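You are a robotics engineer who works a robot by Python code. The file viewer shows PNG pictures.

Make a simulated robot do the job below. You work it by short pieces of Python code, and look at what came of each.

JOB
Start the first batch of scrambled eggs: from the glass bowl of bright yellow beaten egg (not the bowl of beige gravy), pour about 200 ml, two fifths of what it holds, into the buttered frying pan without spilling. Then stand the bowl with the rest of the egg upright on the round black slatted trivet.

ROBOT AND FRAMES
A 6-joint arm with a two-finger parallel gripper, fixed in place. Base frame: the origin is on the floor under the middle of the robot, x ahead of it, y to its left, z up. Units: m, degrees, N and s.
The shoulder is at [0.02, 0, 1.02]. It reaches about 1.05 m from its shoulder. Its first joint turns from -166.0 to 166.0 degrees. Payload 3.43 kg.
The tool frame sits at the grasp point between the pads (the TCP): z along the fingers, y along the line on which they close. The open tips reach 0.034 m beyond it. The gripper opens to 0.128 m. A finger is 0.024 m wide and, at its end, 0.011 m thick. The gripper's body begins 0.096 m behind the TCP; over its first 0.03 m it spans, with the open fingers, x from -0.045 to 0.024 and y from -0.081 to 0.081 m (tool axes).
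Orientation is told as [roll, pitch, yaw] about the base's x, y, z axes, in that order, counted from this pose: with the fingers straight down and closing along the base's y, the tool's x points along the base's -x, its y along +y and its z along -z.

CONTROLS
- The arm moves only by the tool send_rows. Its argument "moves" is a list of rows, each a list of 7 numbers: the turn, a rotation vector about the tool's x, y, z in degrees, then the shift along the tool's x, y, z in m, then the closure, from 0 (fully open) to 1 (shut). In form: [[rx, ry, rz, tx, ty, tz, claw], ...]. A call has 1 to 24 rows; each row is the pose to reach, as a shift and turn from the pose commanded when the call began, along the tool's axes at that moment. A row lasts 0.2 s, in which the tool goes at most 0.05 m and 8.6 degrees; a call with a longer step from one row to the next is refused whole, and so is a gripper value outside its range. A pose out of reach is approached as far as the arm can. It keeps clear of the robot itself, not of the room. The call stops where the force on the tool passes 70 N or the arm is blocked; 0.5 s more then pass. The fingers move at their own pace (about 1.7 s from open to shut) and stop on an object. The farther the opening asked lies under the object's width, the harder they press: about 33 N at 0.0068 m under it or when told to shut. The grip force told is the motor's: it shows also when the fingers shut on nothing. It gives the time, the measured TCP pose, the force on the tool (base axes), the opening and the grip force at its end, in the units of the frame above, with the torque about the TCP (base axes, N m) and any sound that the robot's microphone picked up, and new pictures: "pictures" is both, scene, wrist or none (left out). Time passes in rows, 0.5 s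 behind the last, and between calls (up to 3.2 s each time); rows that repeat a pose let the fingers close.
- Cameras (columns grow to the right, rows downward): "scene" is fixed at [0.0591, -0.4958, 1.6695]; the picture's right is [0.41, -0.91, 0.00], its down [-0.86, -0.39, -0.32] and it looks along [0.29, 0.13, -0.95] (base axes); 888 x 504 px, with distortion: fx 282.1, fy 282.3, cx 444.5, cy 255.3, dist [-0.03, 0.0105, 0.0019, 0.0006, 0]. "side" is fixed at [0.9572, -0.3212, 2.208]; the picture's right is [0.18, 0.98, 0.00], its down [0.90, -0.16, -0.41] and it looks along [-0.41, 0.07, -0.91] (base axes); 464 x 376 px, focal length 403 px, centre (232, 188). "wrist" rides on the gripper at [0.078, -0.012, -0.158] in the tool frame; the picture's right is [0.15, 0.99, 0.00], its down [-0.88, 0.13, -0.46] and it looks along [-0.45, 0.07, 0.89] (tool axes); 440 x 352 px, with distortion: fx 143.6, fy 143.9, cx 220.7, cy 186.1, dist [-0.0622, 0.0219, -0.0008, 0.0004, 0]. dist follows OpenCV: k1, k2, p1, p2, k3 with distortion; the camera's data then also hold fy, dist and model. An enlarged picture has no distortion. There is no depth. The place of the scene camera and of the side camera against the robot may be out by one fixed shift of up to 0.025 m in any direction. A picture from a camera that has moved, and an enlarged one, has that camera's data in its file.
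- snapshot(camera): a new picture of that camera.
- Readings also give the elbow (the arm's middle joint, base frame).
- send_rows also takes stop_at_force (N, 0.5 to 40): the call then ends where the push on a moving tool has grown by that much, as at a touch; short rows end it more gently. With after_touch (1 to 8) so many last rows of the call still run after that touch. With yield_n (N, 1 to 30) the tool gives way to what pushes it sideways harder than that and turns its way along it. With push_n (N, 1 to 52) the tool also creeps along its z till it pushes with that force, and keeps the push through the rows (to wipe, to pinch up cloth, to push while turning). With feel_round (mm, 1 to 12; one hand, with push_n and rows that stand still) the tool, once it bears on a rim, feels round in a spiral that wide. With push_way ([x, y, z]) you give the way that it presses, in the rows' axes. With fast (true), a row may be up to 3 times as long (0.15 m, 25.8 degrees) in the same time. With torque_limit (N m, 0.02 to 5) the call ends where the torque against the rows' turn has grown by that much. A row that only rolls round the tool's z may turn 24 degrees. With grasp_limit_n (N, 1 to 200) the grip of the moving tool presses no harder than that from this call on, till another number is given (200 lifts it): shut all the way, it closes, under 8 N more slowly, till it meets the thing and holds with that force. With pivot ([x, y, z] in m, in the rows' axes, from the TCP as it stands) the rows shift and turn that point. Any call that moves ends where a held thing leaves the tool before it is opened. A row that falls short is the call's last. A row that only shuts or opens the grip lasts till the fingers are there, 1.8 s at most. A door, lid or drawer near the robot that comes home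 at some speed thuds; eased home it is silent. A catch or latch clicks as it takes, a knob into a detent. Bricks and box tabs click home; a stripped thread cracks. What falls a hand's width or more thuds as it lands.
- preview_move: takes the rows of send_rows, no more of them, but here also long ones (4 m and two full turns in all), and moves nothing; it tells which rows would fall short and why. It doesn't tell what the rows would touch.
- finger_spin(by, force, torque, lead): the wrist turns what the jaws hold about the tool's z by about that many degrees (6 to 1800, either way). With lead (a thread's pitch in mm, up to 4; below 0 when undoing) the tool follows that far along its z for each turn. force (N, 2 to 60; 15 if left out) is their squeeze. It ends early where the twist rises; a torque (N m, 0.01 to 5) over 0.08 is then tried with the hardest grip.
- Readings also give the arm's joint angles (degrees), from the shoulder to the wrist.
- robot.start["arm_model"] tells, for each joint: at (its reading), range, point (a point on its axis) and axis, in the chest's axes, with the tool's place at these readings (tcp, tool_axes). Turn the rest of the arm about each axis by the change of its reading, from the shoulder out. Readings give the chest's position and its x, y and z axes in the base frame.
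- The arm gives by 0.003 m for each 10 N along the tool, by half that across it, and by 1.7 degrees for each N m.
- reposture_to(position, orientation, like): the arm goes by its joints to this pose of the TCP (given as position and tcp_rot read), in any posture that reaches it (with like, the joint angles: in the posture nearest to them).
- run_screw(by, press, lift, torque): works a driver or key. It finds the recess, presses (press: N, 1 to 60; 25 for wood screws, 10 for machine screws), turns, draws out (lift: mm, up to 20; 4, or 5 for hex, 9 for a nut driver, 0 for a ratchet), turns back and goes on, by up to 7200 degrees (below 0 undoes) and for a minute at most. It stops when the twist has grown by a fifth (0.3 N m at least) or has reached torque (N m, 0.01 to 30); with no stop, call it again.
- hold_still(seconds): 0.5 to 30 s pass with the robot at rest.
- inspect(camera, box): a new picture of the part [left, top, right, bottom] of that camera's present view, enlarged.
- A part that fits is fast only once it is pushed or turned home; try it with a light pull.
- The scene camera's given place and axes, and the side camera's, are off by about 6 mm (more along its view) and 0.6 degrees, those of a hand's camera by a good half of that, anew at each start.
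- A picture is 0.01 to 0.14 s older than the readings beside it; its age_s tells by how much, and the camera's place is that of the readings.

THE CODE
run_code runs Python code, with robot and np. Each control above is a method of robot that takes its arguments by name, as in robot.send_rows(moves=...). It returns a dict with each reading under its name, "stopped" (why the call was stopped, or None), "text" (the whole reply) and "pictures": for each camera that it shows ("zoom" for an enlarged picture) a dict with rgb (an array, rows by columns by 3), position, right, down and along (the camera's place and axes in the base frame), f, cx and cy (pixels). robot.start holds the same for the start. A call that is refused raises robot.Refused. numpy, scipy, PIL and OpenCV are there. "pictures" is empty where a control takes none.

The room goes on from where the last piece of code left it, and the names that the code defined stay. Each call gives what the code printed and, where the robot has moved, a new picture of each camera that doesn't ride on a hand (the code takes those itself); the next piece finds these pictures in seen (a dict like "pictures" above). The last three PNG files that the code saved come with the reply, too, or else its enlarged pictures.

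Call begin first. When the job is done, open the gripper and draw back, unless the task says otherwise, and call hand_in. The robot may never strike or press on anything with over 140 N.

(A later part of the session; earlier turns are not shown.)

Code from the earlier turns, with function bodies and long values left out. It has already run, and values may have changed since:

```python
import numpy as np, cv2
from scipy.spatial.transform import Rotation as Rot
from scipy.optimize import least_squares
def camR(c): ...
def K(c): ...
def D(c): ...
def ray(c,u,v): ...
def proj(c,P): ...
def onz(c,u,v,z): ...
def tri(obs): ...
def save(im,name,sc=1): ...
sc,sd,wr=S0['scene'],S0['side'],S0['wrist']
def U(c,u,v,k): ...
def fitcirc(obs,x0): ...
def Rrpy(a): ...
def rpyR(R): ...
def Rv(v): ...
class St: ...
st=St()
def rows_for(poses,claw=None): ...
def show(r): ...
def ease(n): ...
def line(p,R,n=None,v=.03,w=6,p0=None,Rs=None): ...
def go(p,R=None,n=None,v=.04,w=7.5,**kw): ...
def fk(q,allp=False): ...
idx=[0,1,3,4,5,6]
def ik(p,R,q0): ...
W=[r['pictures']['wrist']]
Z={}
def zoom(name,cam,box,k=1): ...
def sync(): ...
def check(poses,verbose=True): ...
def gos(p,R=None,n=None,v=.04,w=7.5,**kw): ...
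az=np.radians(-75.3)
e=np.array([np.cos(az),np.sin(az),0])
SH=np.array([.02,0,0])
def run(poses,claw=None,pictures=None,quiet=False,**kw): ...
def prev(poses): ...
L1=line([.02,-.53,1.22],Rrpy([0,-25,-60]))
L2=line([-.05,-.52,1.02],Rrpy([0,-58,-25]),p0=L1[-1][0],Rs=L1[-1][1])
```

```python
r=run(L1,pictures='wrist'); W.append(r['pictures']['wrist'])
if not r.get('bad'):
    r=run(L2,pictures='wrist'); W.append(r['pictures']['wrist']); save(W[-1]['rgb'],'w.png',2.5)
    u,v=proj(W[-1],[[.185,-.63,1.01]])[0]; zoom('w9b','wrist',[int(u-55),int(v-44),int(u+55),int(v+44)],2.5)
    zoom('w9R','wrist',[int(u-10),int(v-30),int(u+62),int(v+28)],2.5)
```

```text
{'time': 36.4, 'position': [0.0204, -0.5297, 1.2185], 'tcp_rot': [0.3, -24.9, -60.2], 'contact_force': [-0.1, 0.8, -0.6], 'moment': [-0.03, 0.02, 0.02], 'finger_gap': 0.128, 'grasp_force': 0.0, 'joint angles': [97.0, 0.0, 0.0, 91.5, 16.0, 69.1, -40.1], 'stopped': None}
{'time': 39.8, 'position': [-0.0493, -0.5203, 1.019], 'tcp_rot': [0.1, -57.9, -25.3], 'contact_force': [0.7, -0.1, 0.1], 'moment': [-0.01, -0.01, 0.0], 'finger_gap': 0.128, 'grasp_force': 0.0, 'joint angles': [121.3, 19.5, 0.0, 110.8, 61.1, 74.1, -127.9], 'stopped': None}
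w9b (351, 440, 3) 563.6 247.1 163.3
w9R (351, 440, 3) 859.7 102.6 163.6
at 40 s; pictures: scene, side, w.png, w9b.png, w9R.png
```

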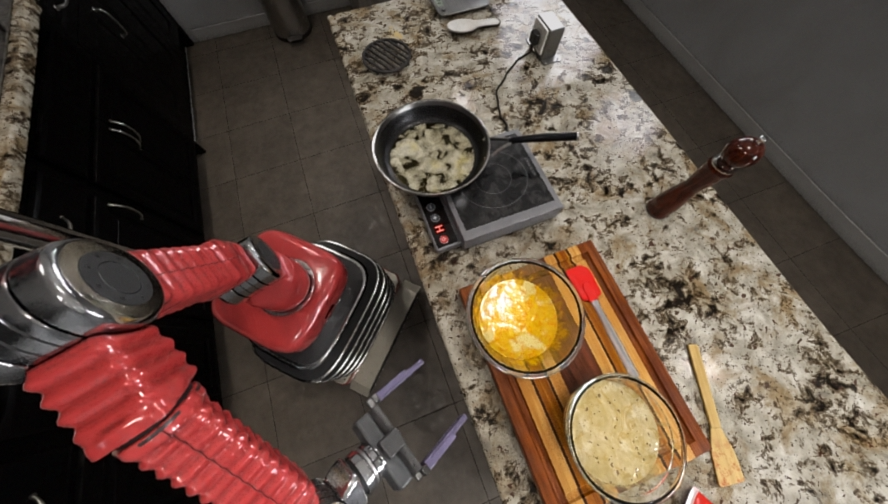

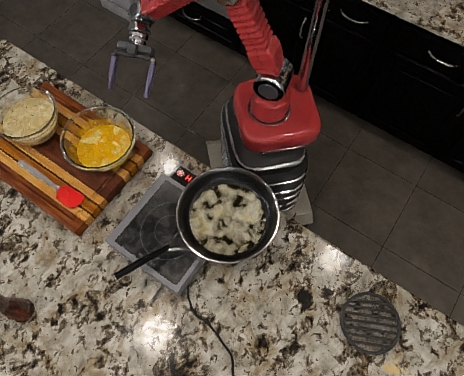

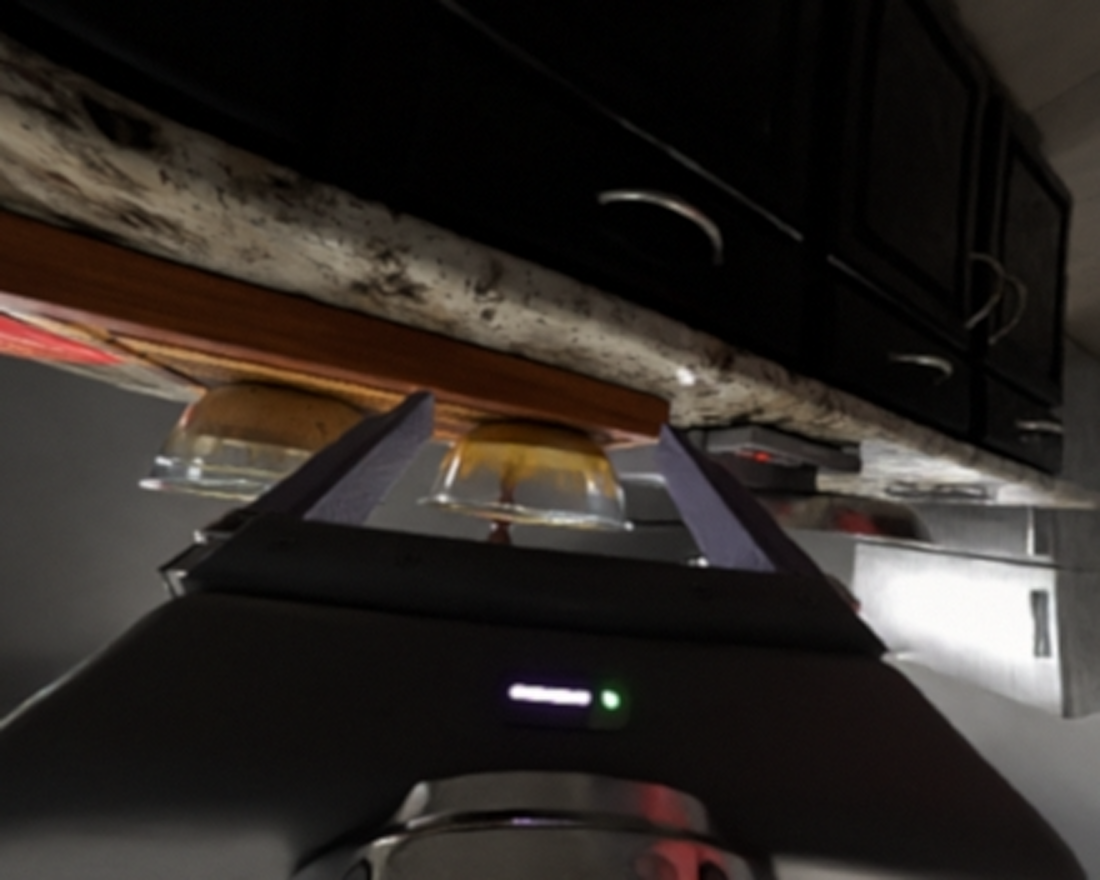

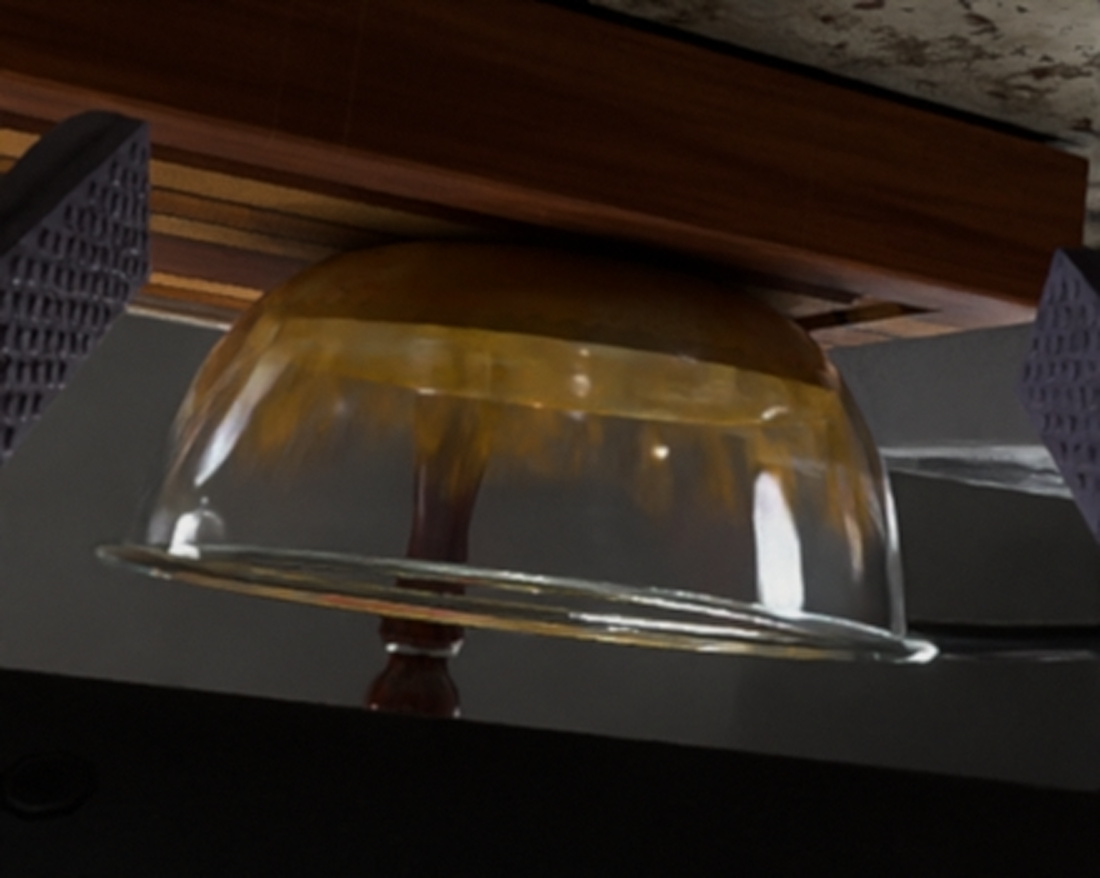

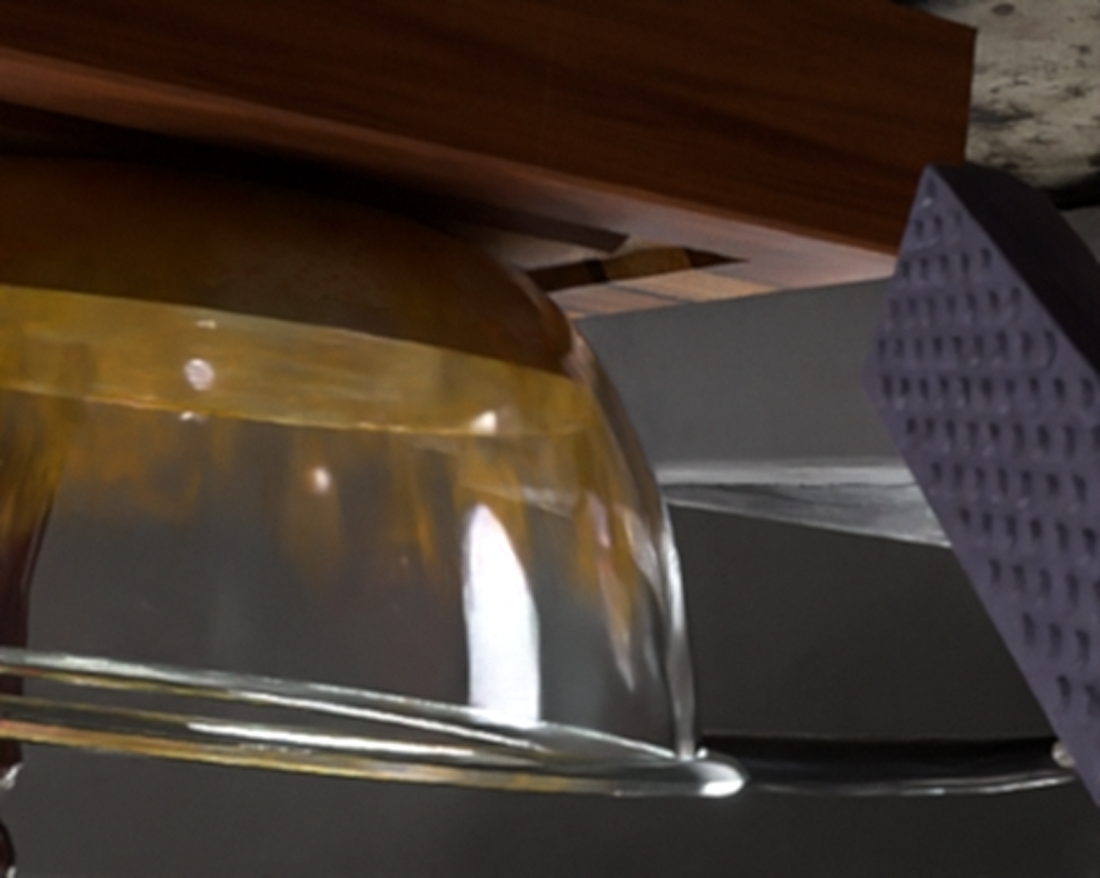

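```python
def projn(c,P):
    q=(np.atleast_2d(P)-np.array(c['position']))@camR(c).T
    z=q[:,2]; x=q[:,0]/z;y=q[:,1]/z; k1,k2,p1,p2,k3=D(c); r2=x*x+y*y
    f=1+k1*r2+k2*r2*r2
    xd=x*f+2*p1*x*y+p2*(r2+2*x*x); yd=y*f+p1*(r2+2*y*y)+2*p2*x*y
    uv=np.c_[c['f']*xd+c['cx'],c.get('fy',c['f'])*yd+c['cy']]; uv[(z<.02)|(r2>5)]=-999
    return uv
X0,Y0,RES=-.2,-1.1,.0015; NX,NY=950,1000
gx,gy=np.meshgrid(X0+RES*np.arange(NX),Y0+RES*np.arange(NY))
def ortho(c,z):
    uv=projn(c,np.c_[gx.ravel(),gy.ravel(),np.full(gx.size,z)]).astype(np.float32)
    return cv2.remap(c['rgb'],uv[:,0].reshape(NY,NX),uv[:,1].reshape(NY,NX),cv2.INTER_CUBIC)
for nm,bx in [('scA',[330,0,600,150]),('scB',[400,170,680,330])]: 
    Z[nm]=robot.inspect(camera='scene',box=bx)['pictures']['zoom']
for nm,bx in [('sdA',[260,215,464,376]),('sdB',[0,70,220,250]),('sdC',[60,220,260,376])]: 
    Z[nm]=robot.inspect(camera='side',box=bx)['pictures']['zoom']
views=[(wr,'w')]+[(w,'w') for w in W[:-1]]+[(Z[k],'w') for k in ['w1pan','w1bowl','w2pan','w2tv','w3tv','w4pan','w6b','w7b']]+[(Z[k],'sc') for k in ['scA','scB']]+[(sc,'sc')]+[(Z[k],'sd') for k in ['sdA','sdB','sdC','sdpan']]
sift=cv2.SIFT_create(4000,contrastThreshold=.02); feats=[]
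zc=.915
for c,t in views:
    o=ortho(c,zc); g=cv2.createCLAHE(2,(12,12)).apply(cv2.cvtColor(o,cv2.COLOR_RGB2GRAY))
    kp,de=sift.detectAndCompute(g,(o.sum(2)>0).astype(np.uint8))
    P=np.array([[X0+RES*k.pt[0],Y0+RES*k.pt[1],zc] for k in kp]); feats.append((P,de,projn(c,P)))
def dirs(c,uv):
    p=cv2.undistortPointsIter(uv.reshape(-1,1,2).astype(float),K(c),D(c),None,None,(3,100,1e-9))[:,0]
    return np.c_[p,np.ones(len(p))]
M=[]; bf=cv2.BFMatcher()
for i in range(len(views)):
    for j in range(i+1,len(views)):
        if np.linalg.norm(views[i][0]['position']-views[j][0]['position'])<.02: continue
        m=bf.knnMatch(feats[i][1],feats[j][1],k=2)
        g=np.array([(a.queryIdx,a.trainIdx) for a,b in m if a.distance<.75*b.distance and np.linalg.norm(feats[i][0][a.queryIdx]-feats[j][0][a.trainIdx])<.03])
        if len(g)>=6:
            A,inl=cv2.estimateAffine2D(feats[i][0][g[:,0],:2].astype(np.float32)*1000,feats[j][0][g[:,1],:2].astype(np.float32)*1000,ransacReprojThreshold=2.5)
            if A is None: continue
            g=g[inl.ravel()>0]
            if len(g)>=6:
                g=g[np.random.permutation(len(g))[:40]]
                M.append((i,j,dirs(views[i][0],feats[i][2][g[:,0]]),dirs(views[j][0],feats[j][2][g[:,1]])))
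print(len(M),sum(len(m[2]) for m in M))
def adj(c,x):
    R=camR(c).T; return np.array(c['position'])+R@x[:3], R@Rot.from_rotvec(x[3:6]).as_matrix()
off={'w':0,'sc':6,'sd':12}
def res(x):
    cs=[adj(c,x[off[t]:off[t]+6]) for c,t in views]; out=[]
    for i,j,a,b in M:
        pa=a@cs[i][1].T; pa=cs[i][0]+pa*((x[18]-cs[i][0][2])/pa[:,2:]); pb=b@cs[j][1].T; pb=cs[j][0]+pb*((x[18]-cs[j][0][2])/pb[:,2:])
        out.append(((pa-pb)[:,:2]/.001).ravel())
    out.append(x[:3]/.004*3); out.append(x[3:6]/.007*3);out.append(x[6:9]/.02);out.append(x[12:15]/.02)
    return np.concatenate(out)
rr=least_squares(res,np.r_[np.zeros(18),.915],loss='cauchy',x_scale=.01); XC=rr.x
print(XC[:6],XC[6:12],XC[12:18],XC[18],np.median(np.abs(rr.fun)),np.percentile(np.abs(rr.fun),90))
print(camR(sc).T@XC[6:9],camR(sd).T@XC[12:15])
```

```text
147 4198
[ 0.0027  0.0052  0.0022 -0.0005  0.0018  0.0024] [ 0.0053  0.0186  0.0049 -0.0013  0.0023  0.0027] [-0.0112  0.0006  0.0074 -0.0011  0.0052 -0.0024] 0.9137164135791515 0.6365896522433356 1.869771088985972
[-0.0125 -0.0114 -0.0106] [-0.0045 -0.0105 -0.007 ]
at 40 s; pictures: 042_zoom.png, 043_zoom.png, 044_zoom.png
```

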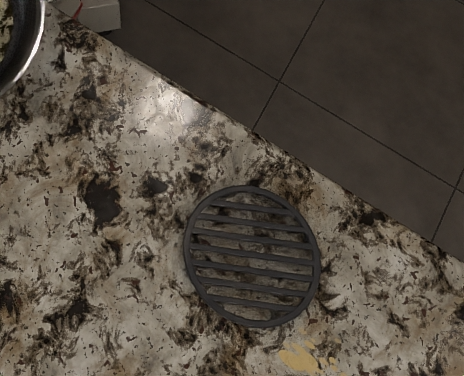

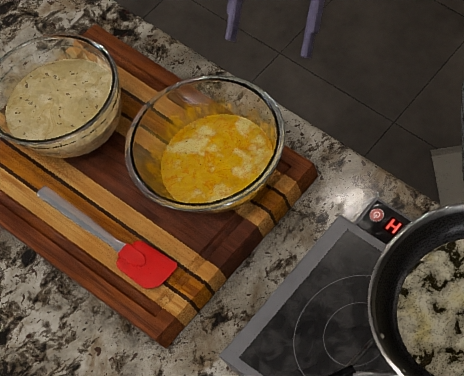

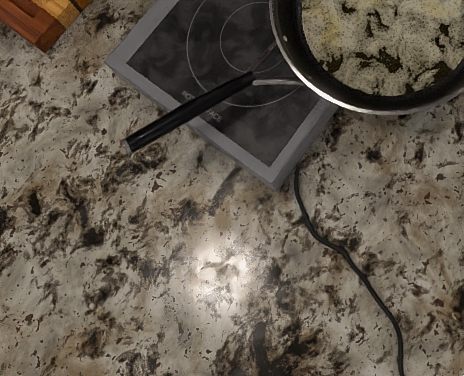

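```python
def cal(c,t='w'):
    p,R=adj(c,XC[off[t]:off[t]+6]); d=dict(c); d['position']=p; d['right'],d['down'],d['along']=R.T; return d
C={k:cal(v,'w' if k[0]=='w' else k[:2]) for k,v in Z.items()}
def fitc(obs,x0):
    th=np.linspace(0,2*np.pi,1441)
    def res(x):
        P=np.c_[x[0]+x[3]*np.cos(th),x[1]+x[3]*np.sin(th),np.full(len(th),x[2])]; out=[]
        for c,u,v in obs:
            o,d=ray(c,u,v); dd=np.linalg.norm(np.cross(P-o,d),axis=1); 
            p=o+d*(x[2]-o[2])/d[2]; out.append(dd.min()*np.sign(np.hypot(*(p[:2]-x[:2]))-x[3]))
        return out
    r=least_squares(res,x0,diff_step=1e-3); return r.x,np.abs(r.fun).max()
rim=[U(C['w6b'],*p,2) for p in [(190,310),(440,70),(685,290),(450,551),(265,135),(610,135),(285,500),(590,503)]]+[U(C['w8b'],*p,2.5) for p in [(175,460),(892,520),(600,712),(260,625),(800,663)]]+[U(C['w1bowl'],*p,2) for p in [(445,395),(320,508),(100,400),(410,460)]]
print('rim outer',fitc(rim,[.185,-.63,1.06,.12]))
egg=[U(C['w6b'],*p,2) for p in [(288,300),(435,152),(589,300),(440,451),(330,197),(545,408),(335,412)]]+[U(C['w8b'],*p,2.5) for p in [(308,365),(580,551),(400,500),(740,497),(785,420)]]+[U(C['w1bowl'],*p,2) for p in [(171,215),(245,121),(370,453),(250,380)]]
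print('egg',fitc(egg,[.185,-.63,1.0,.09]))
for k,(a,b) in {'pep':((338,361),(396,446)),'pep2':((447,281),(560,363))}.items(): print(k,tri([U(C['w6b'],*a,2),U(C['w8b'],*b,2.5)]))
print('boardcorner',tri([U(C['w6b'],570,54,2),U(C['w9b'],1087,158,2.5)]))
tv=[U(C['w2tv'],*p,2) for p in [(236,325),(657,305),(440,488),(300,440),(600,430)]]+[U(C['w3tv'],*p,2) for p in [(237,310),(675,340),(270,420),(645,430)]]+[U(C['sdA'],*p,1) for p in [(183,245),(321,265),(245,185),(260,328)]]
print('trivet',fitc(tv,[.89,.1,.93,.09]))
pan=[U(C['w1pan'],*p,2) for p in [(283,330),(540,60),(779,300),(520,577),(380,118),(710,130),(735,455),(345,505)]]+[U(C['w2pan'],*p,2) for p in [(150,204),(20,188),(270,172),(345,92),(380,10)]]+[U(C['sdpan'],*p,2) for p in [(381,300),(839,310),(610,524)]]
print('pan',fitc(pan,[.5,-.25,1.05,.15]))
but=[U(C['w1pan'],*p,2) for p in [(350,335),(520,157),(686,320),(510,511)]]+[U(C['sdpan'],*p,2) for p in [(442,330),(777,325),(610,488)]]+[U(C['w2pan'],*p,2) for p in [(190,90),(60,58),(310,55)]]
print('butter',fitc(but,[.5,-.25,1.0,.1]))
```

```text
rim outer (array([ 0.1848, -0.6313,  1.0643,  0.1243]), np.float64(0.0027662185914490776))
egg (array([ 0.1854, -0.6326,  0.9948,  0.0913]), np.float64(0.002952403699296731))
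pep (array([ 0.1374, -0.6819,  0.9948]), [np.float64(6.031973259309709e-06), np.float64(6.0319732593094615e-06)])
pep2 (array([ 0.1811, -0.6089,  0.9942]), [np.float64(0.00011899368153729405), np.float64(0.00011899368153736804)])
boardcorner (array([ 0.2029, -0.4774,  0.9167]), [np.float64(0.001976104545663509), np.float64(0.0019761045456635038)])
trivet (array([0.8983, 0.1106, 0.9292, 0.0903]), np.float64(0.0028607731955817115))
pan (array([ 0.5152, -0.2575,  1.042 ,  0.1585]), np.float64(0.0029578421894990515))
butter (array([ 0.5156, -0.2582,  0.9933,  0.1206]), np.float64(0.000923502829862827))
at 40 s; pictures: none, as the robot has not moved
```

```python
BC=np.array([.185,-.632])
def profimg(c,r0,r1,z0,z1,res=.00025):
    rr_,zz=np.meshgrid(np.arange(r0,r1,res),np.arange(z1,z0,-res))
    d=BC-c['position'][:2]; L=np.linalg.norm(d); d/=L; n=np.array([-d[1],d[0]])
    a=rr_/L
    xy=BC+(-(a*rr_))[...,None]*d+(rr_*np.sqrt(1-a*a))[...,None]*n
    uv=projn(c,np.c_[xy.reshape(-1,2),zz.ravel()]).astype(np.float32)
    im=cv2.remap(c['rgb'],uv[:,0].reshape(zz.shape),uv[:,1].reshape(zz.shape),cv2.INTER_CUBIC)
    im=(255*(im/255.)**.65).astype(np.uint8)
    for r in np.arange(np.ceil(r0*100),r1*100):
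        x=int(round((r/100-r0)/res)); cv2.putText(im,'%d'%r,(x-8,12),0,.4,(0,255,255))
        for z in np.arange(np.ceil(z0*100),z1*100):
            y=int(round((z1-z/100)/res)); cv2.circle(im,(x,y),1,(0,255,255),-1)
    for z in np.arange(np.ceil(z0*100),z1*100): cv2.putText(im,'%d'%z,(0,int(round((z1-z/100)/res))+4),0,.4,(0,255,255))
    return im
save(profimg(C['w9b'],-.14,.14,.945,1.085),'p1.png')
save(profimg(C['w9R'],.02,.14,.945,1.085,.00015),'p2.png')
print(C['w9b']['position'])
```

```text
[-0.21   -0.4529  1.0412]
at 40 s; pictures: p1.png, p2.png
```

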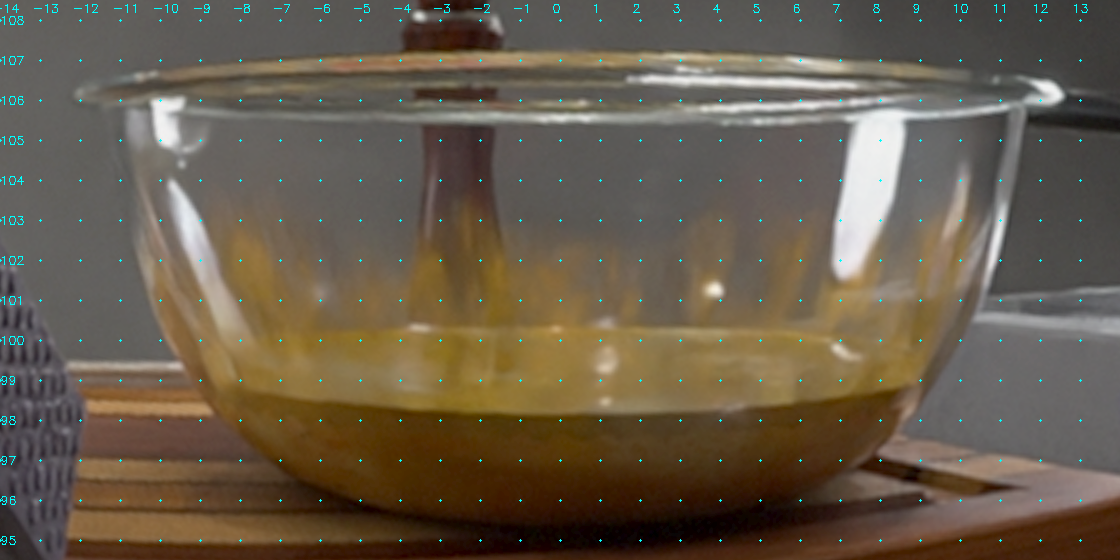

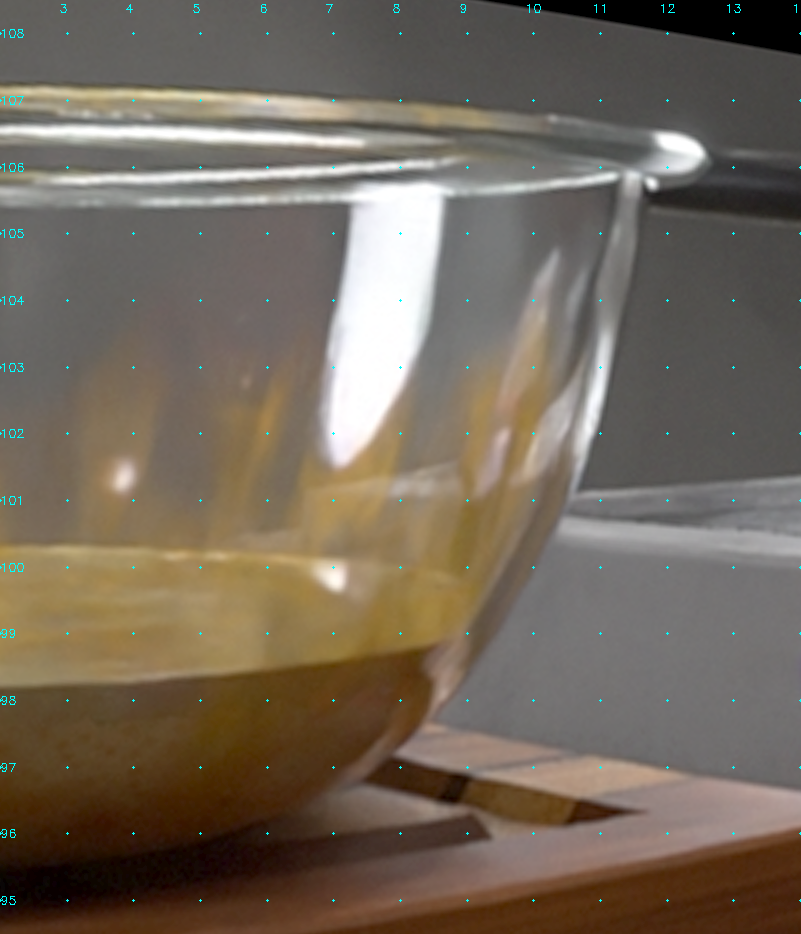

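```python
ZB=.962
pz=np.array([.9668,.970,.975,.98,.99,.9945,1.0,1.01,1.02,1.04,1.057,1.065])-ZB
pr=np.array([.045,.061,.072,.079,.0875,.0905,.0935,.0985,.1022,.1065,.1095,.1105])
g=np.arange(-.115,.1151,.0015); gz=np.arange(pz[0]+.0005,pz[-1],.001)
VX,VY,VZ=np.meshgrid(g,g,gz,indexing='ij'); m=np.hypot(VX,VY)<np.interp(VZ,pz,pr)
VP=np.c_[VX[m],VY[m],VZ[m]]; dV=.0015**2*.001*1e6
print('V0',(VP[:,2]<.9945-ZB).sum()*dV,'full',len(VP)*dV)
def cap(t):
    t=np.radians(t); h=VP[:,2]*np.cos(t)-VP[:,0]*np.sin(t); hl=pz[-1]*np.cos(t)-pr[-1]*np.sin(t); return (h<hl).sum()*dV
print([(t,round(cap(t))) for t in range(40,72,2)])
for z in [.98,.984,.986,.988,.99]: print(z,round((VP[:,2]<z-ZB).sum()*dV),np.interp(z-ZB,pz,pr))
def Rz(a): return Rv([0,0,a])
def Ry(a): return Rv([0,a,0])
LEAN=21.
def grip(lean=LEAN,side=1,depth=.016):
    # bowl frame: origin at base centre, +x to the lip, z up; tool pose in it
    a=np.radians(lean); z=np.array([np.sin(a),0,-np.cos(a)]); y=side*np.array([np.cos(a),0,np.sin(a)]); x=np.cross(y,z)
    p=np.array([-.1165,0,1.063-ZB])+z*depth
    return p,np.c_[x,y,z]
LIP=np.array([.1235,0,1.063-ZB]); PAN=np.array([.515,-.258])
def toolpose(pb,Rb,G): return pb+Rb@G[0],Rb@G[1]
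def pourpose(lip,psi,t,G):
    Rb=Rz(psi)@Ry(t); return toolpose(np.array(lip)-Rb@LIP,Rb,G)
for side in (1,-1):
    G=grip(side=side)
    for psi in [-160,-140,-120,-100,-80,40,60,80,100,120]:
        q=[27,0,0,80,0,90,0]; out=[]; 
        best=None
        for q6 in (-150,-50,50,150):
            qq,e_=ik(*pourpose([*PAN,1.2],psi,0,G),[27,0,0,80,0,90,q6])
            if best is None or e_<best[1]-1e-4: best=(qq,e_)
        q=best[0]
        for t,zl in [(0,1.2),(20,1.15),(40,1.1),(55,1.075),(68,1.07)]:
            q,e_=ik(*pourpose([*PAN,zl],psi,t,G),q); out.append((q[idx].round(0).astype(int).tolist(),round(float(e_),3)))
        print(side,psi,out[0],out[3],out[4])
for i in range(3):
    r=robot.hold_still(seconds=5); print(r['contact_force'],r['moment'])
print(r['text'])
```

```text
V0 525.3457500000001 full 2873.5920000000006
[(40, 490), (42, 430), (44, 376), (46, 327), (48, 283), (50, 242), (52, 206), (54, 174), (56, 144), (58, 118), (60, 95), (62, 74), (64, 57), (66, 42), (68, 30), (70, 20)]
0.98 184 0.079
0.984 265 0.0824
0.986 309 0.0841
0.988 354 0.0858
0.99 401 0.0875
1 -160 ([10, 55, 12, -14, 115, -127], 0.073) ([26, 52, 2, 24, 112, -126], 0.053) ([33, 50, 2, 36, 113, -129], 0.086)
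1 -140 ([3, 49, 23, -17, 115, -141], 0.033) ([27, 19, 65, 31, 83, -157], 0.0) ([36, 14, 74, 46, 81, -169], 0.0)
1 -120 ([-2, 36, 45, -19, 109, -153], 0.0) ([27, 19, 65, 33, 94, -172], 0.006) ([35, 21, 62, 45, 100, -172], 0.026)
1 -100 ([-6, 17, 75, -20, 94, -164], 0.0) ([24, 23, 55, 32, 111, -172], 0.057) ([33, 27, 51, 46, 115, -172], 0.063)
1 -80 ([-10, 0, 97, -24, 84, -172], 0.022) ([22, 19, 60, 30, 115, -172], 0.118) ([32, 22, 58, 44, 115, -172], 0.125)
1 40 ([62, 12, 80, 21, 92, -12], 0.0) ([28, 18, 66, -33, 107, 15], 0.0) ([20, 24, 60, -45, 115, 17], 0.003)
1 60 ([58, 31, 54, 19, 105, -25], 0.0) ([28, 18, 66, -34, 96, -2], 0.0) ([19, 20, 66, -47, 101, 4], 0.0)
1 80 ([53, 47, 26, 18, 115, -36], 0.023) ([28, 19, 65, -32, 85, -19], 0.0) ([19, 15, 73, -46, 85, -8], 0.0)
1 100 ([47, 54, 14, 15, 115, -49], 0.064) ([29, 52, 2, -26, 114, -50], 0.053) ([22, 50, 2, -39, 114, -47], 0.083)
1 120 ([40, 56, 11, 10, 112, -65], 0.096) ([28, 51, 2, -17, 108, -65], 0.052) ([23, 49, 2, -26, 109, -62], 0.092)
-1 -160 ([10, 55, 12, -14, 115, 53], 0.073) ([26, 52, 2, 24, 112, 54], 0.053) ([33, 50, 2, 36, 113, 51], 0.086)
-1 -140 ([3, 49, 23, -17, 115, 39], 0.033) ([27, 19, 65, 31, 83, 23], 0.0) ([36, 14, 74, 46, 81, 11], 0.0)
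-1 -120 ([-2, 36, 45, -19, 109, 27], 0.0) ([27, 18, 66, 34, 93, 6], 0.0) ([36, 18, 68, 47, 97, -1], 0.0)
-1 -100 ([-6, 17, 75, -20, 94, 16], 0.0) ([27, 18, 66, 33, 104, -11], 0.0) ([35, 23, 61, 46, 113, -13], 0.0)
-1 -80 ([-8, 0, 96, -21, 84, 0], 0.0) ([27, 18, 67, 29, 115, -29], 0.0) ([34, 20, 66, 40, 115, -30], 0.036)
-1 40 ([62, 12, 80, 21, 92, 168], 0.0) ([31, 25, 53, -32, 115, 172], 0.071) ([23, 26, 53, -46, 115, 172], 0.076)
-1 60 ([58, 31, 54, 19, 105, 155], 0.0) ([29, 20, 63, -33, 98, 172], 0.018) ([21, 23, 58, -45, 105, 172], 0.035)
-1 80 ([53, 47, 26, 18, 115, 144], 0.023) ([28, 19, 65, -32, 85, 161], 0.0) ([19, 15, 73, -46, 85, 172], 0.0)
-1 100 ([47, 54, 14, 15, 115, 131], 0.064) ([29, 52, 2, -26, 114, 130], 0.054) ([22, 50, 2, -39, 114, 133], 0.083)
-1 120 ([40, 56, 11, 10, 112, 115], 0.095) ([28, 51, 2, -17, 108, 115], 0.052) ([23, 49, 2, -26, 109, 118], 0.092)
[0.6, -0.2, 0.6] [0.02, 0.0, -0.02]
[0.3, -0.3, 0.4] [-0.01, -0.01, 0.0]
[-1.2, 0.5, 0.2] [-0.02, 0.01, -0.02]
time: 54.8
position: [-0.0493, -0.5204, 1.0192]
tcp_rot: [0.1, -57.9, -25.3]
contact_force: [-1.2, 0.5, 0.2]
mean force: [-0.03, 0.04, 0.05]
moment: [-0.02, 0.01, -0.02]
finger_gap: 0.128
grasp_force: 0.1
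joint angles: [121.3, 19.5, 0.0, 110.8, 61.1, 74.0, -127.8]
elbow: [-0.0657, -0.1457, 1.3822]
chest position: [-0.0003, 0.0005, 1.018]
chest axes: [[1.0, 0.0, 0.0001], [0.0, 1.0, 0.0], [-0.0001, 0.0, 1.0]]
at 55 s; pictures: scene, side
```

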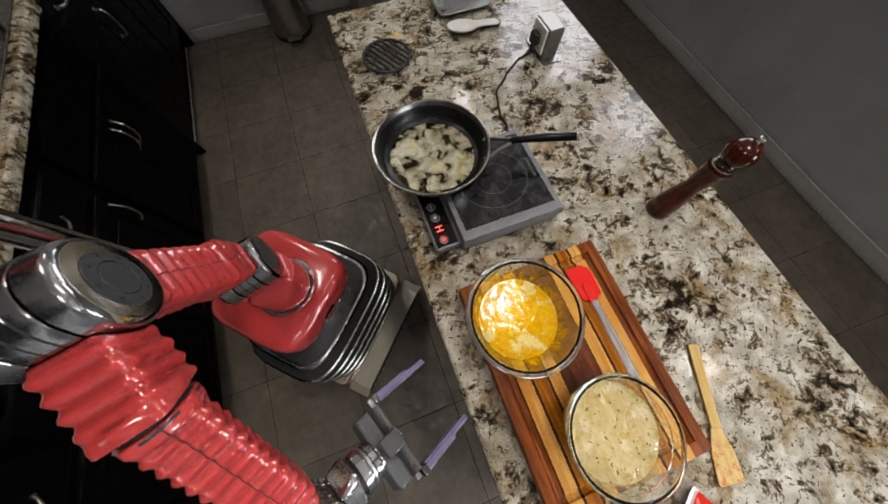

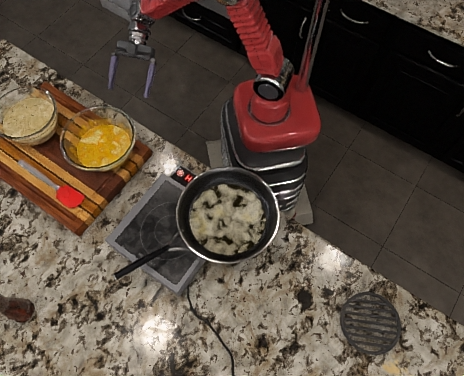

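```python
def grip(lean=22.8,side=-1,depth=.022):
    a=np.radians(lean); z=np.array([np.sin(a),0,-np.cos(a)]); y=side*np.array([np.cos(a),0,np.sin(a)]); x=np.cross(y,z)
    p=np.array([-.1165,0,1.061-ZB])+z*depth
    return p,np.c_[x,y,z]
G=grip(); PSI0=-75.; PB0=np.array([.1853,-.631,ZB])
pg,Rg=toolpose(PB0,Rz(PSI0),G); print(pg,rpyR(Rg))
pre=pg-Rg[:,2]*.10
L1=line([-.03,-.50,1.17],Rrpy([0,-40,-15]))
L2=line(pre+[0,0,.03],Rg,p0=L1[-1][0],Rs=L1[-1][1])
check(L1+L2); t=prev(L1+L2)
if 'every row is in reach' in t:
    run(L1,quiet=True); r=run(L2,claw=.5); sync(); r=gos(pre,Rg,pictures='wrist'); save(r['pictures']['wrist']['rgb'],'w.png',2.5)
    r2=robot.hold_still(seconds=4); print(r2['mean force'])
```

```text
[ 0.1574 -0.5267  1.0407] [-22.8   0.   15. ]
worst 0.0 min [  75.   -5.    0.   93.    0.   58. -128.] max [121.  19.   0. 110.  61.  87. -91.] maxstep 4.9
every row is in reach
{'time': 60.6, 'position': [0.1491, -0.4905, 1.1631], 'tcp_rot': [-22.5, -0.3, 15.0], 'contact_force': [0.4, 0.8, 0.7], 'moment': [0.0, 0.01, 0.01], 'finger_gap': 0.0639, 'grasp_force': 0.0, 'joint angles': [75.6, -4.8, 0.0, 103.9, 0.6, 58.3, -90.8], 'stopped': None}
{'time': 61.5, 'position': [0.1465, -0.4876, 1.1319], 'tcp_rot': [-23.2, 0.2, 14.9], 'contact_force': [-0.4, -0.3, 0.4], 'moment': [-0.05, -0.03, 0.0], 'finger_gap': 0.0639, 'grasp_force': 0.0, 'joint angles': [75.6, -5.0, 0.0, 108.7, 0.2, 53.1, -90.7], 'stopped': None}
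[-0.11, -0.01, 0.09]
at 65 s; pictures: scene, side, w.png
```

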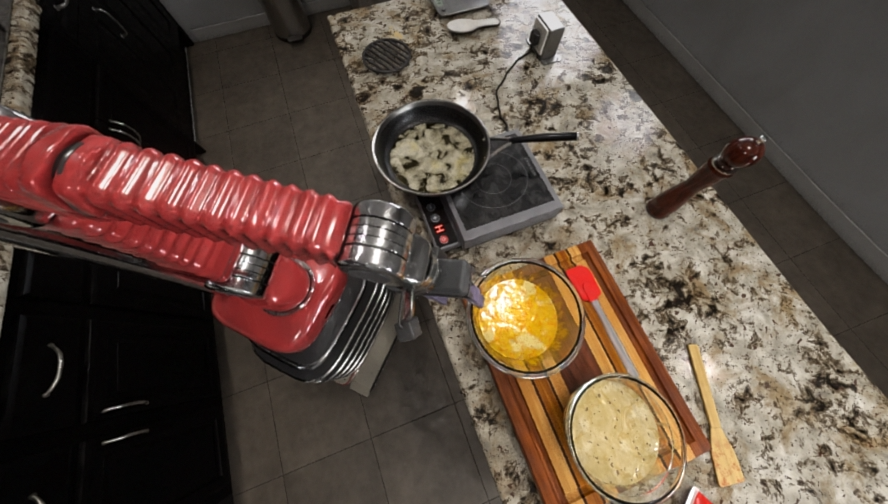

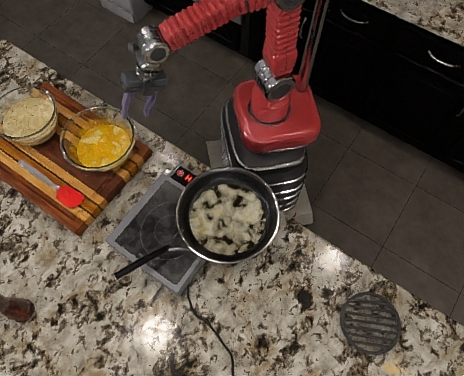

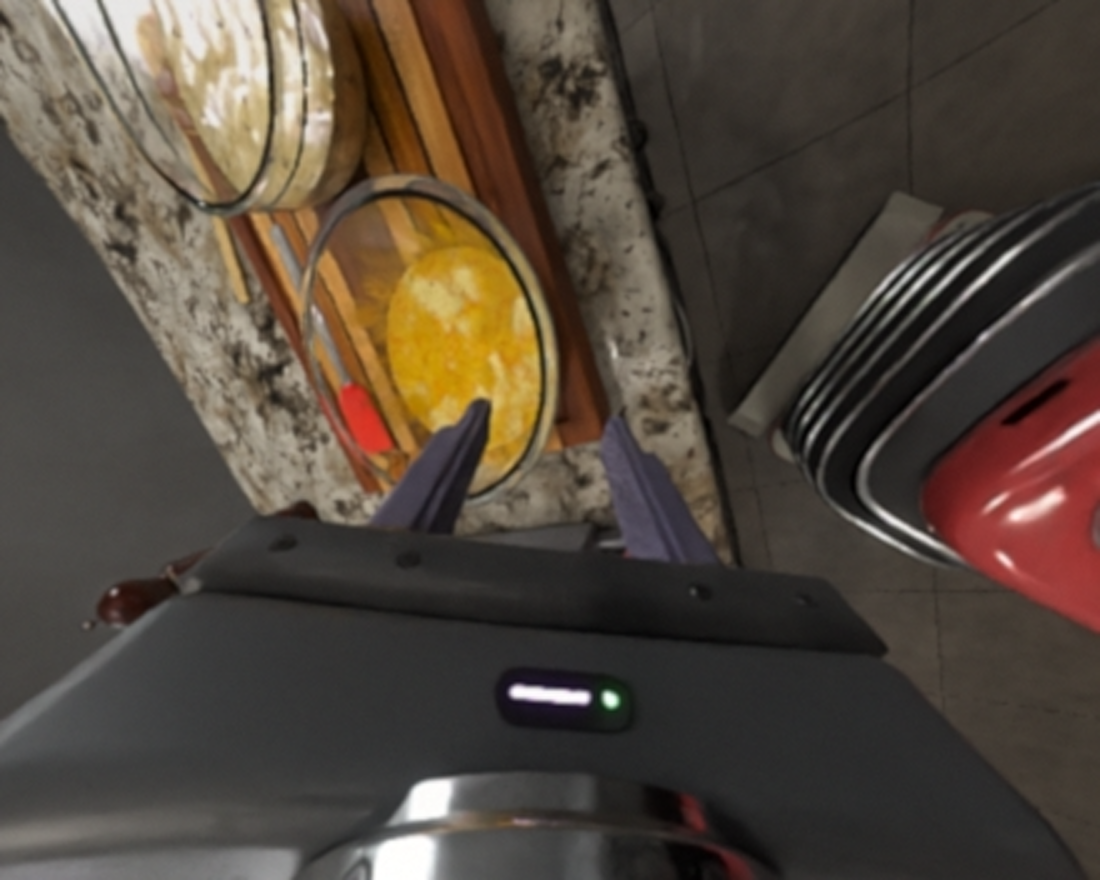

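```python
sync()
def circ(pb,Rb,r,z,n=90):
    th=np.linspace(0,2*np.pi,n,endpoint=False); return pb+np.c_[r*np.cos(th),r*np.sin(th),np.full(n,z)]@Rb.T
def overlay(c,sets,name,k=2.5):
    im=cv2.resize(c['rgb'],None,fx=k,fy=k,interpolation=cv2.INTER_CUBIC)
    for P,col in sets:
        for u,v in projn(c,P):
            if u>-900: cv2.circle(im,(int(round((u+.5)*k-.5)),int(round((v+.5)*k-.5))),2,col,-1)
    save(im,name)
def wz(box): return cal(robot.inspect(camera='wrist',box=box)['pictures']['zoom'])
c=wz([90,55,280,215]); I3=np.eye(3)
overlay(c,[(circ(PB0,I3,.1235,.099),(0,255,255)),(circ(PB0,I3,.0905,.0325),(255,0,0))],'o1.png')
r=gos(pg,Rg,v=.015,stop_at_force=4)
c=wz([50,20,290,215])
overlay(c,[(circ(PB0,I3,.1235,.099),(0,255,255)),(circ(PB0,I3,.0905,.0325),(255,0,0))],'o2.png')
```

```text
STOP time: 68.9
position: [0.1518, -0.5097, 1.0813]
tcp_rot: [-23.4, 0.1, 14.9]
contact_force: [0.1, 1.8, 1.3]
moment: [-0.04, 0.03, 0.0]
finger_gap: 0.0638
grasp_force: 0.0
joint angles: [75.4, -0.4, 0.0, 111.3, 0.1, 45.9, -90.5]
elbow: [0.0299, -0.0362, 1.4194]
joints allow a turn about the tool's z of: [260.0, -80.0]
chest position: [-0.0001, 0.0005, 1.018]
chest axes: [[1.0, 0.0, -0.0001], [0.0, 1.0, 0.0], [0.0001, 0.0, 1.0]]
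stopped in row 8: the force on the tool changed by as much as was asked; the commanded pose now lies on the row's line, as far along as the tool got
at 69 s; pictures: scene, side, o1.png, o2.png
```

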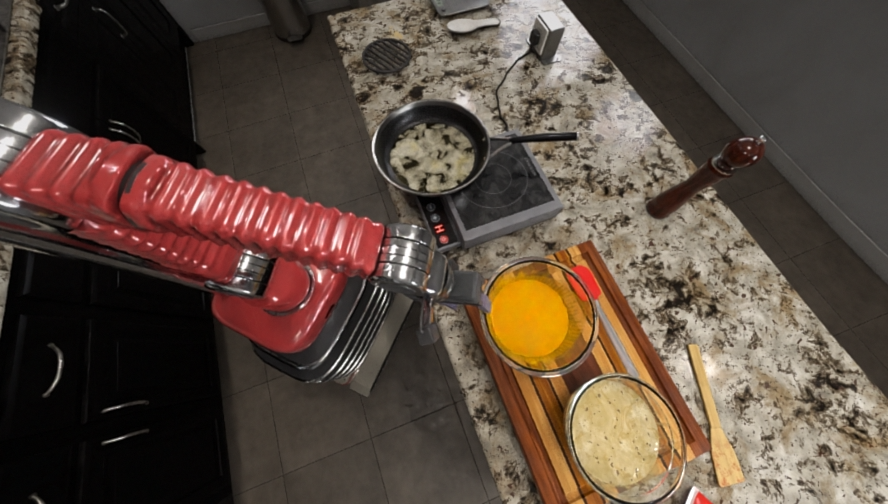

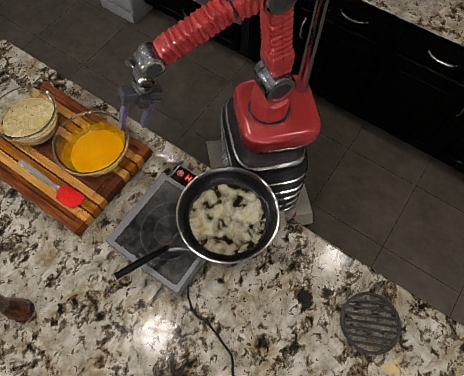

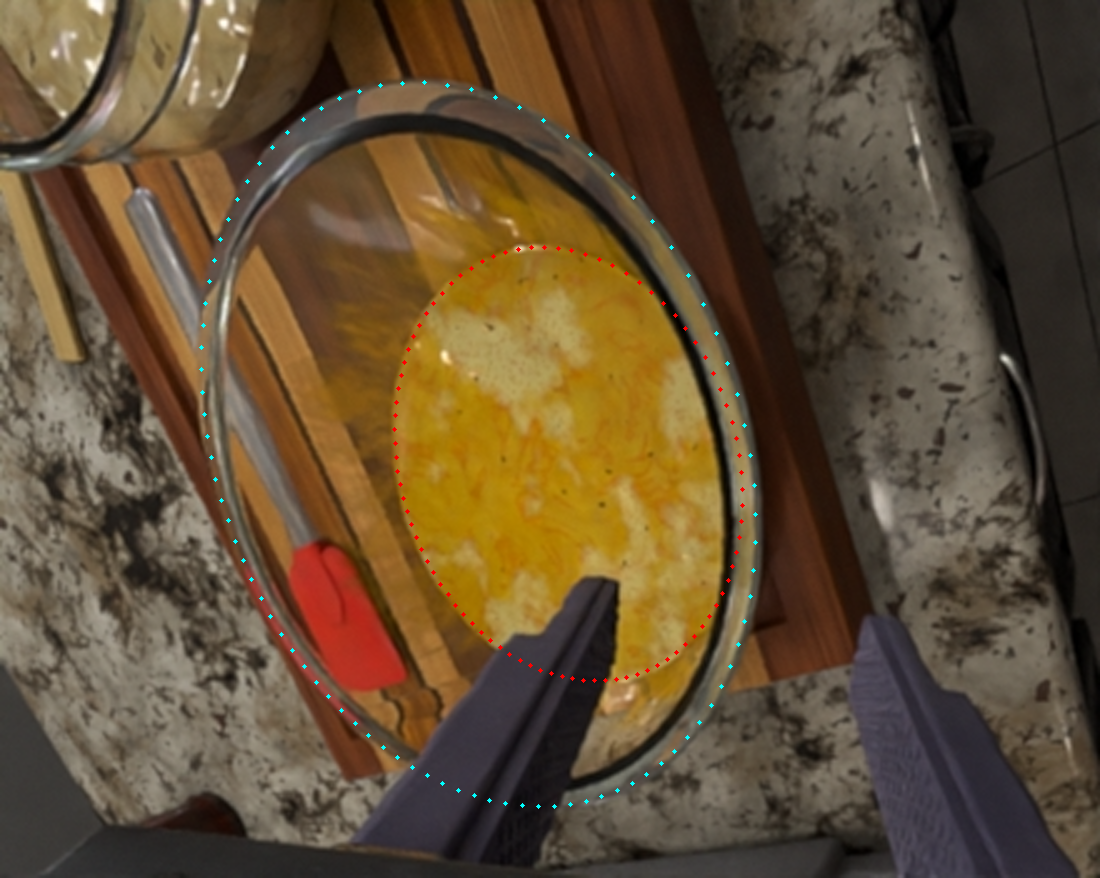

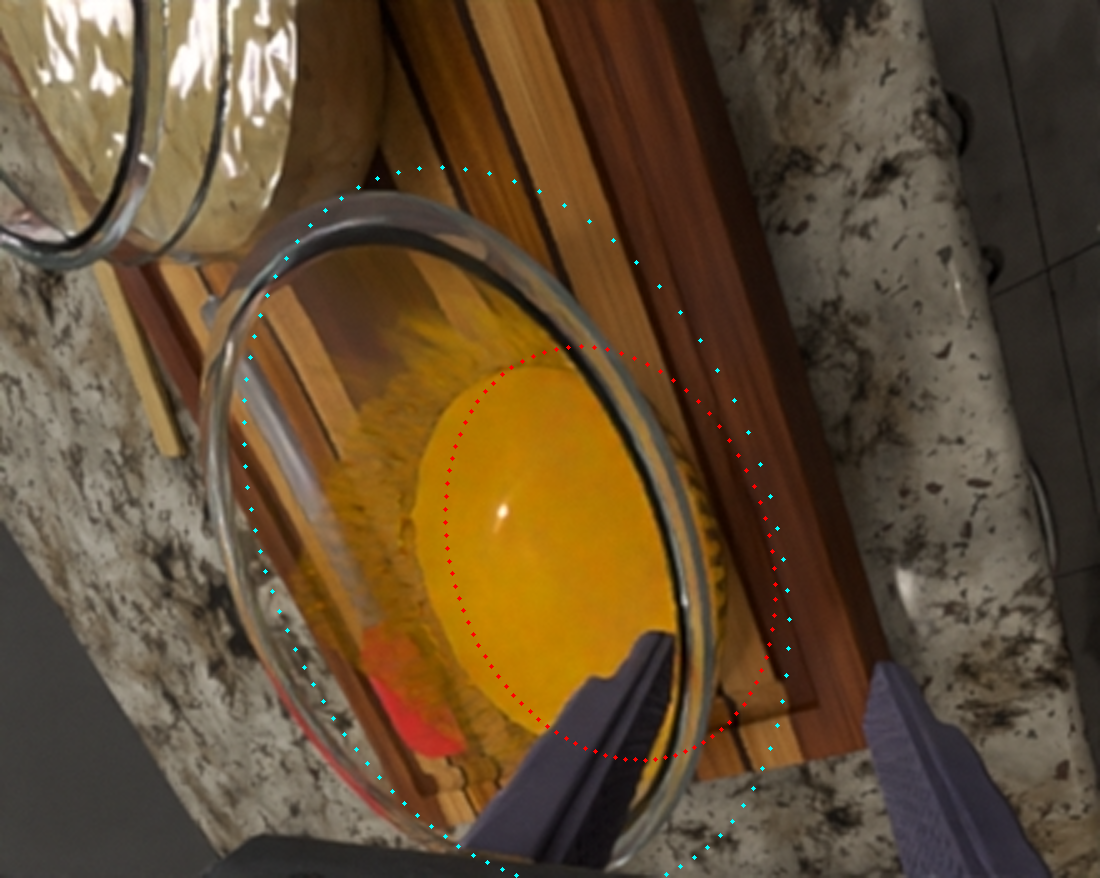

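```python
r=robot.hold_still(seconds=2); print(r['text'])
zoom('sc2','scene',[420,235,640,395],1.25); zoom('sd2','side',[35,85,175,195],2.5); zoom('w10','wrist',[50,20,290,215],2.5)
```

```text
time: 72.5
position: [0.1518, -0.5097, 1.0813]
tcp_rot: [-23.4, 0.1, 14.9]
contact_force: [-0.7, 0.6, 0.8]
mean force: [0.16, 0.89, 1.28]
moment: [-0.01, -0.04, -0.01]
finger_gap: 0.0638
grasp_force: 0.0
joint angles: [75.4, -0.4, 0.0, 111.2, 0.1, 45.9, -90.5]
elbow: [0.0299, -0.0362, 1.4194]
chest position: [-0.0001, 0.0005, 1.018]
chest axes: [[1.0, 0.0, -0.0001], [0.0, 1.0, 0.0], [0.0001, 0.0, 1.0]]
sc2 (505, 888, 3) 878.8 173.7 64.7
sd2 (376, 464, 3) 1336.2 652.9 347.1
w10 (351, 440, 3) 247.9 312.0 298.3
at 72 s; pictures: scene, side, sc2.png, sd2.png, w10.png
```

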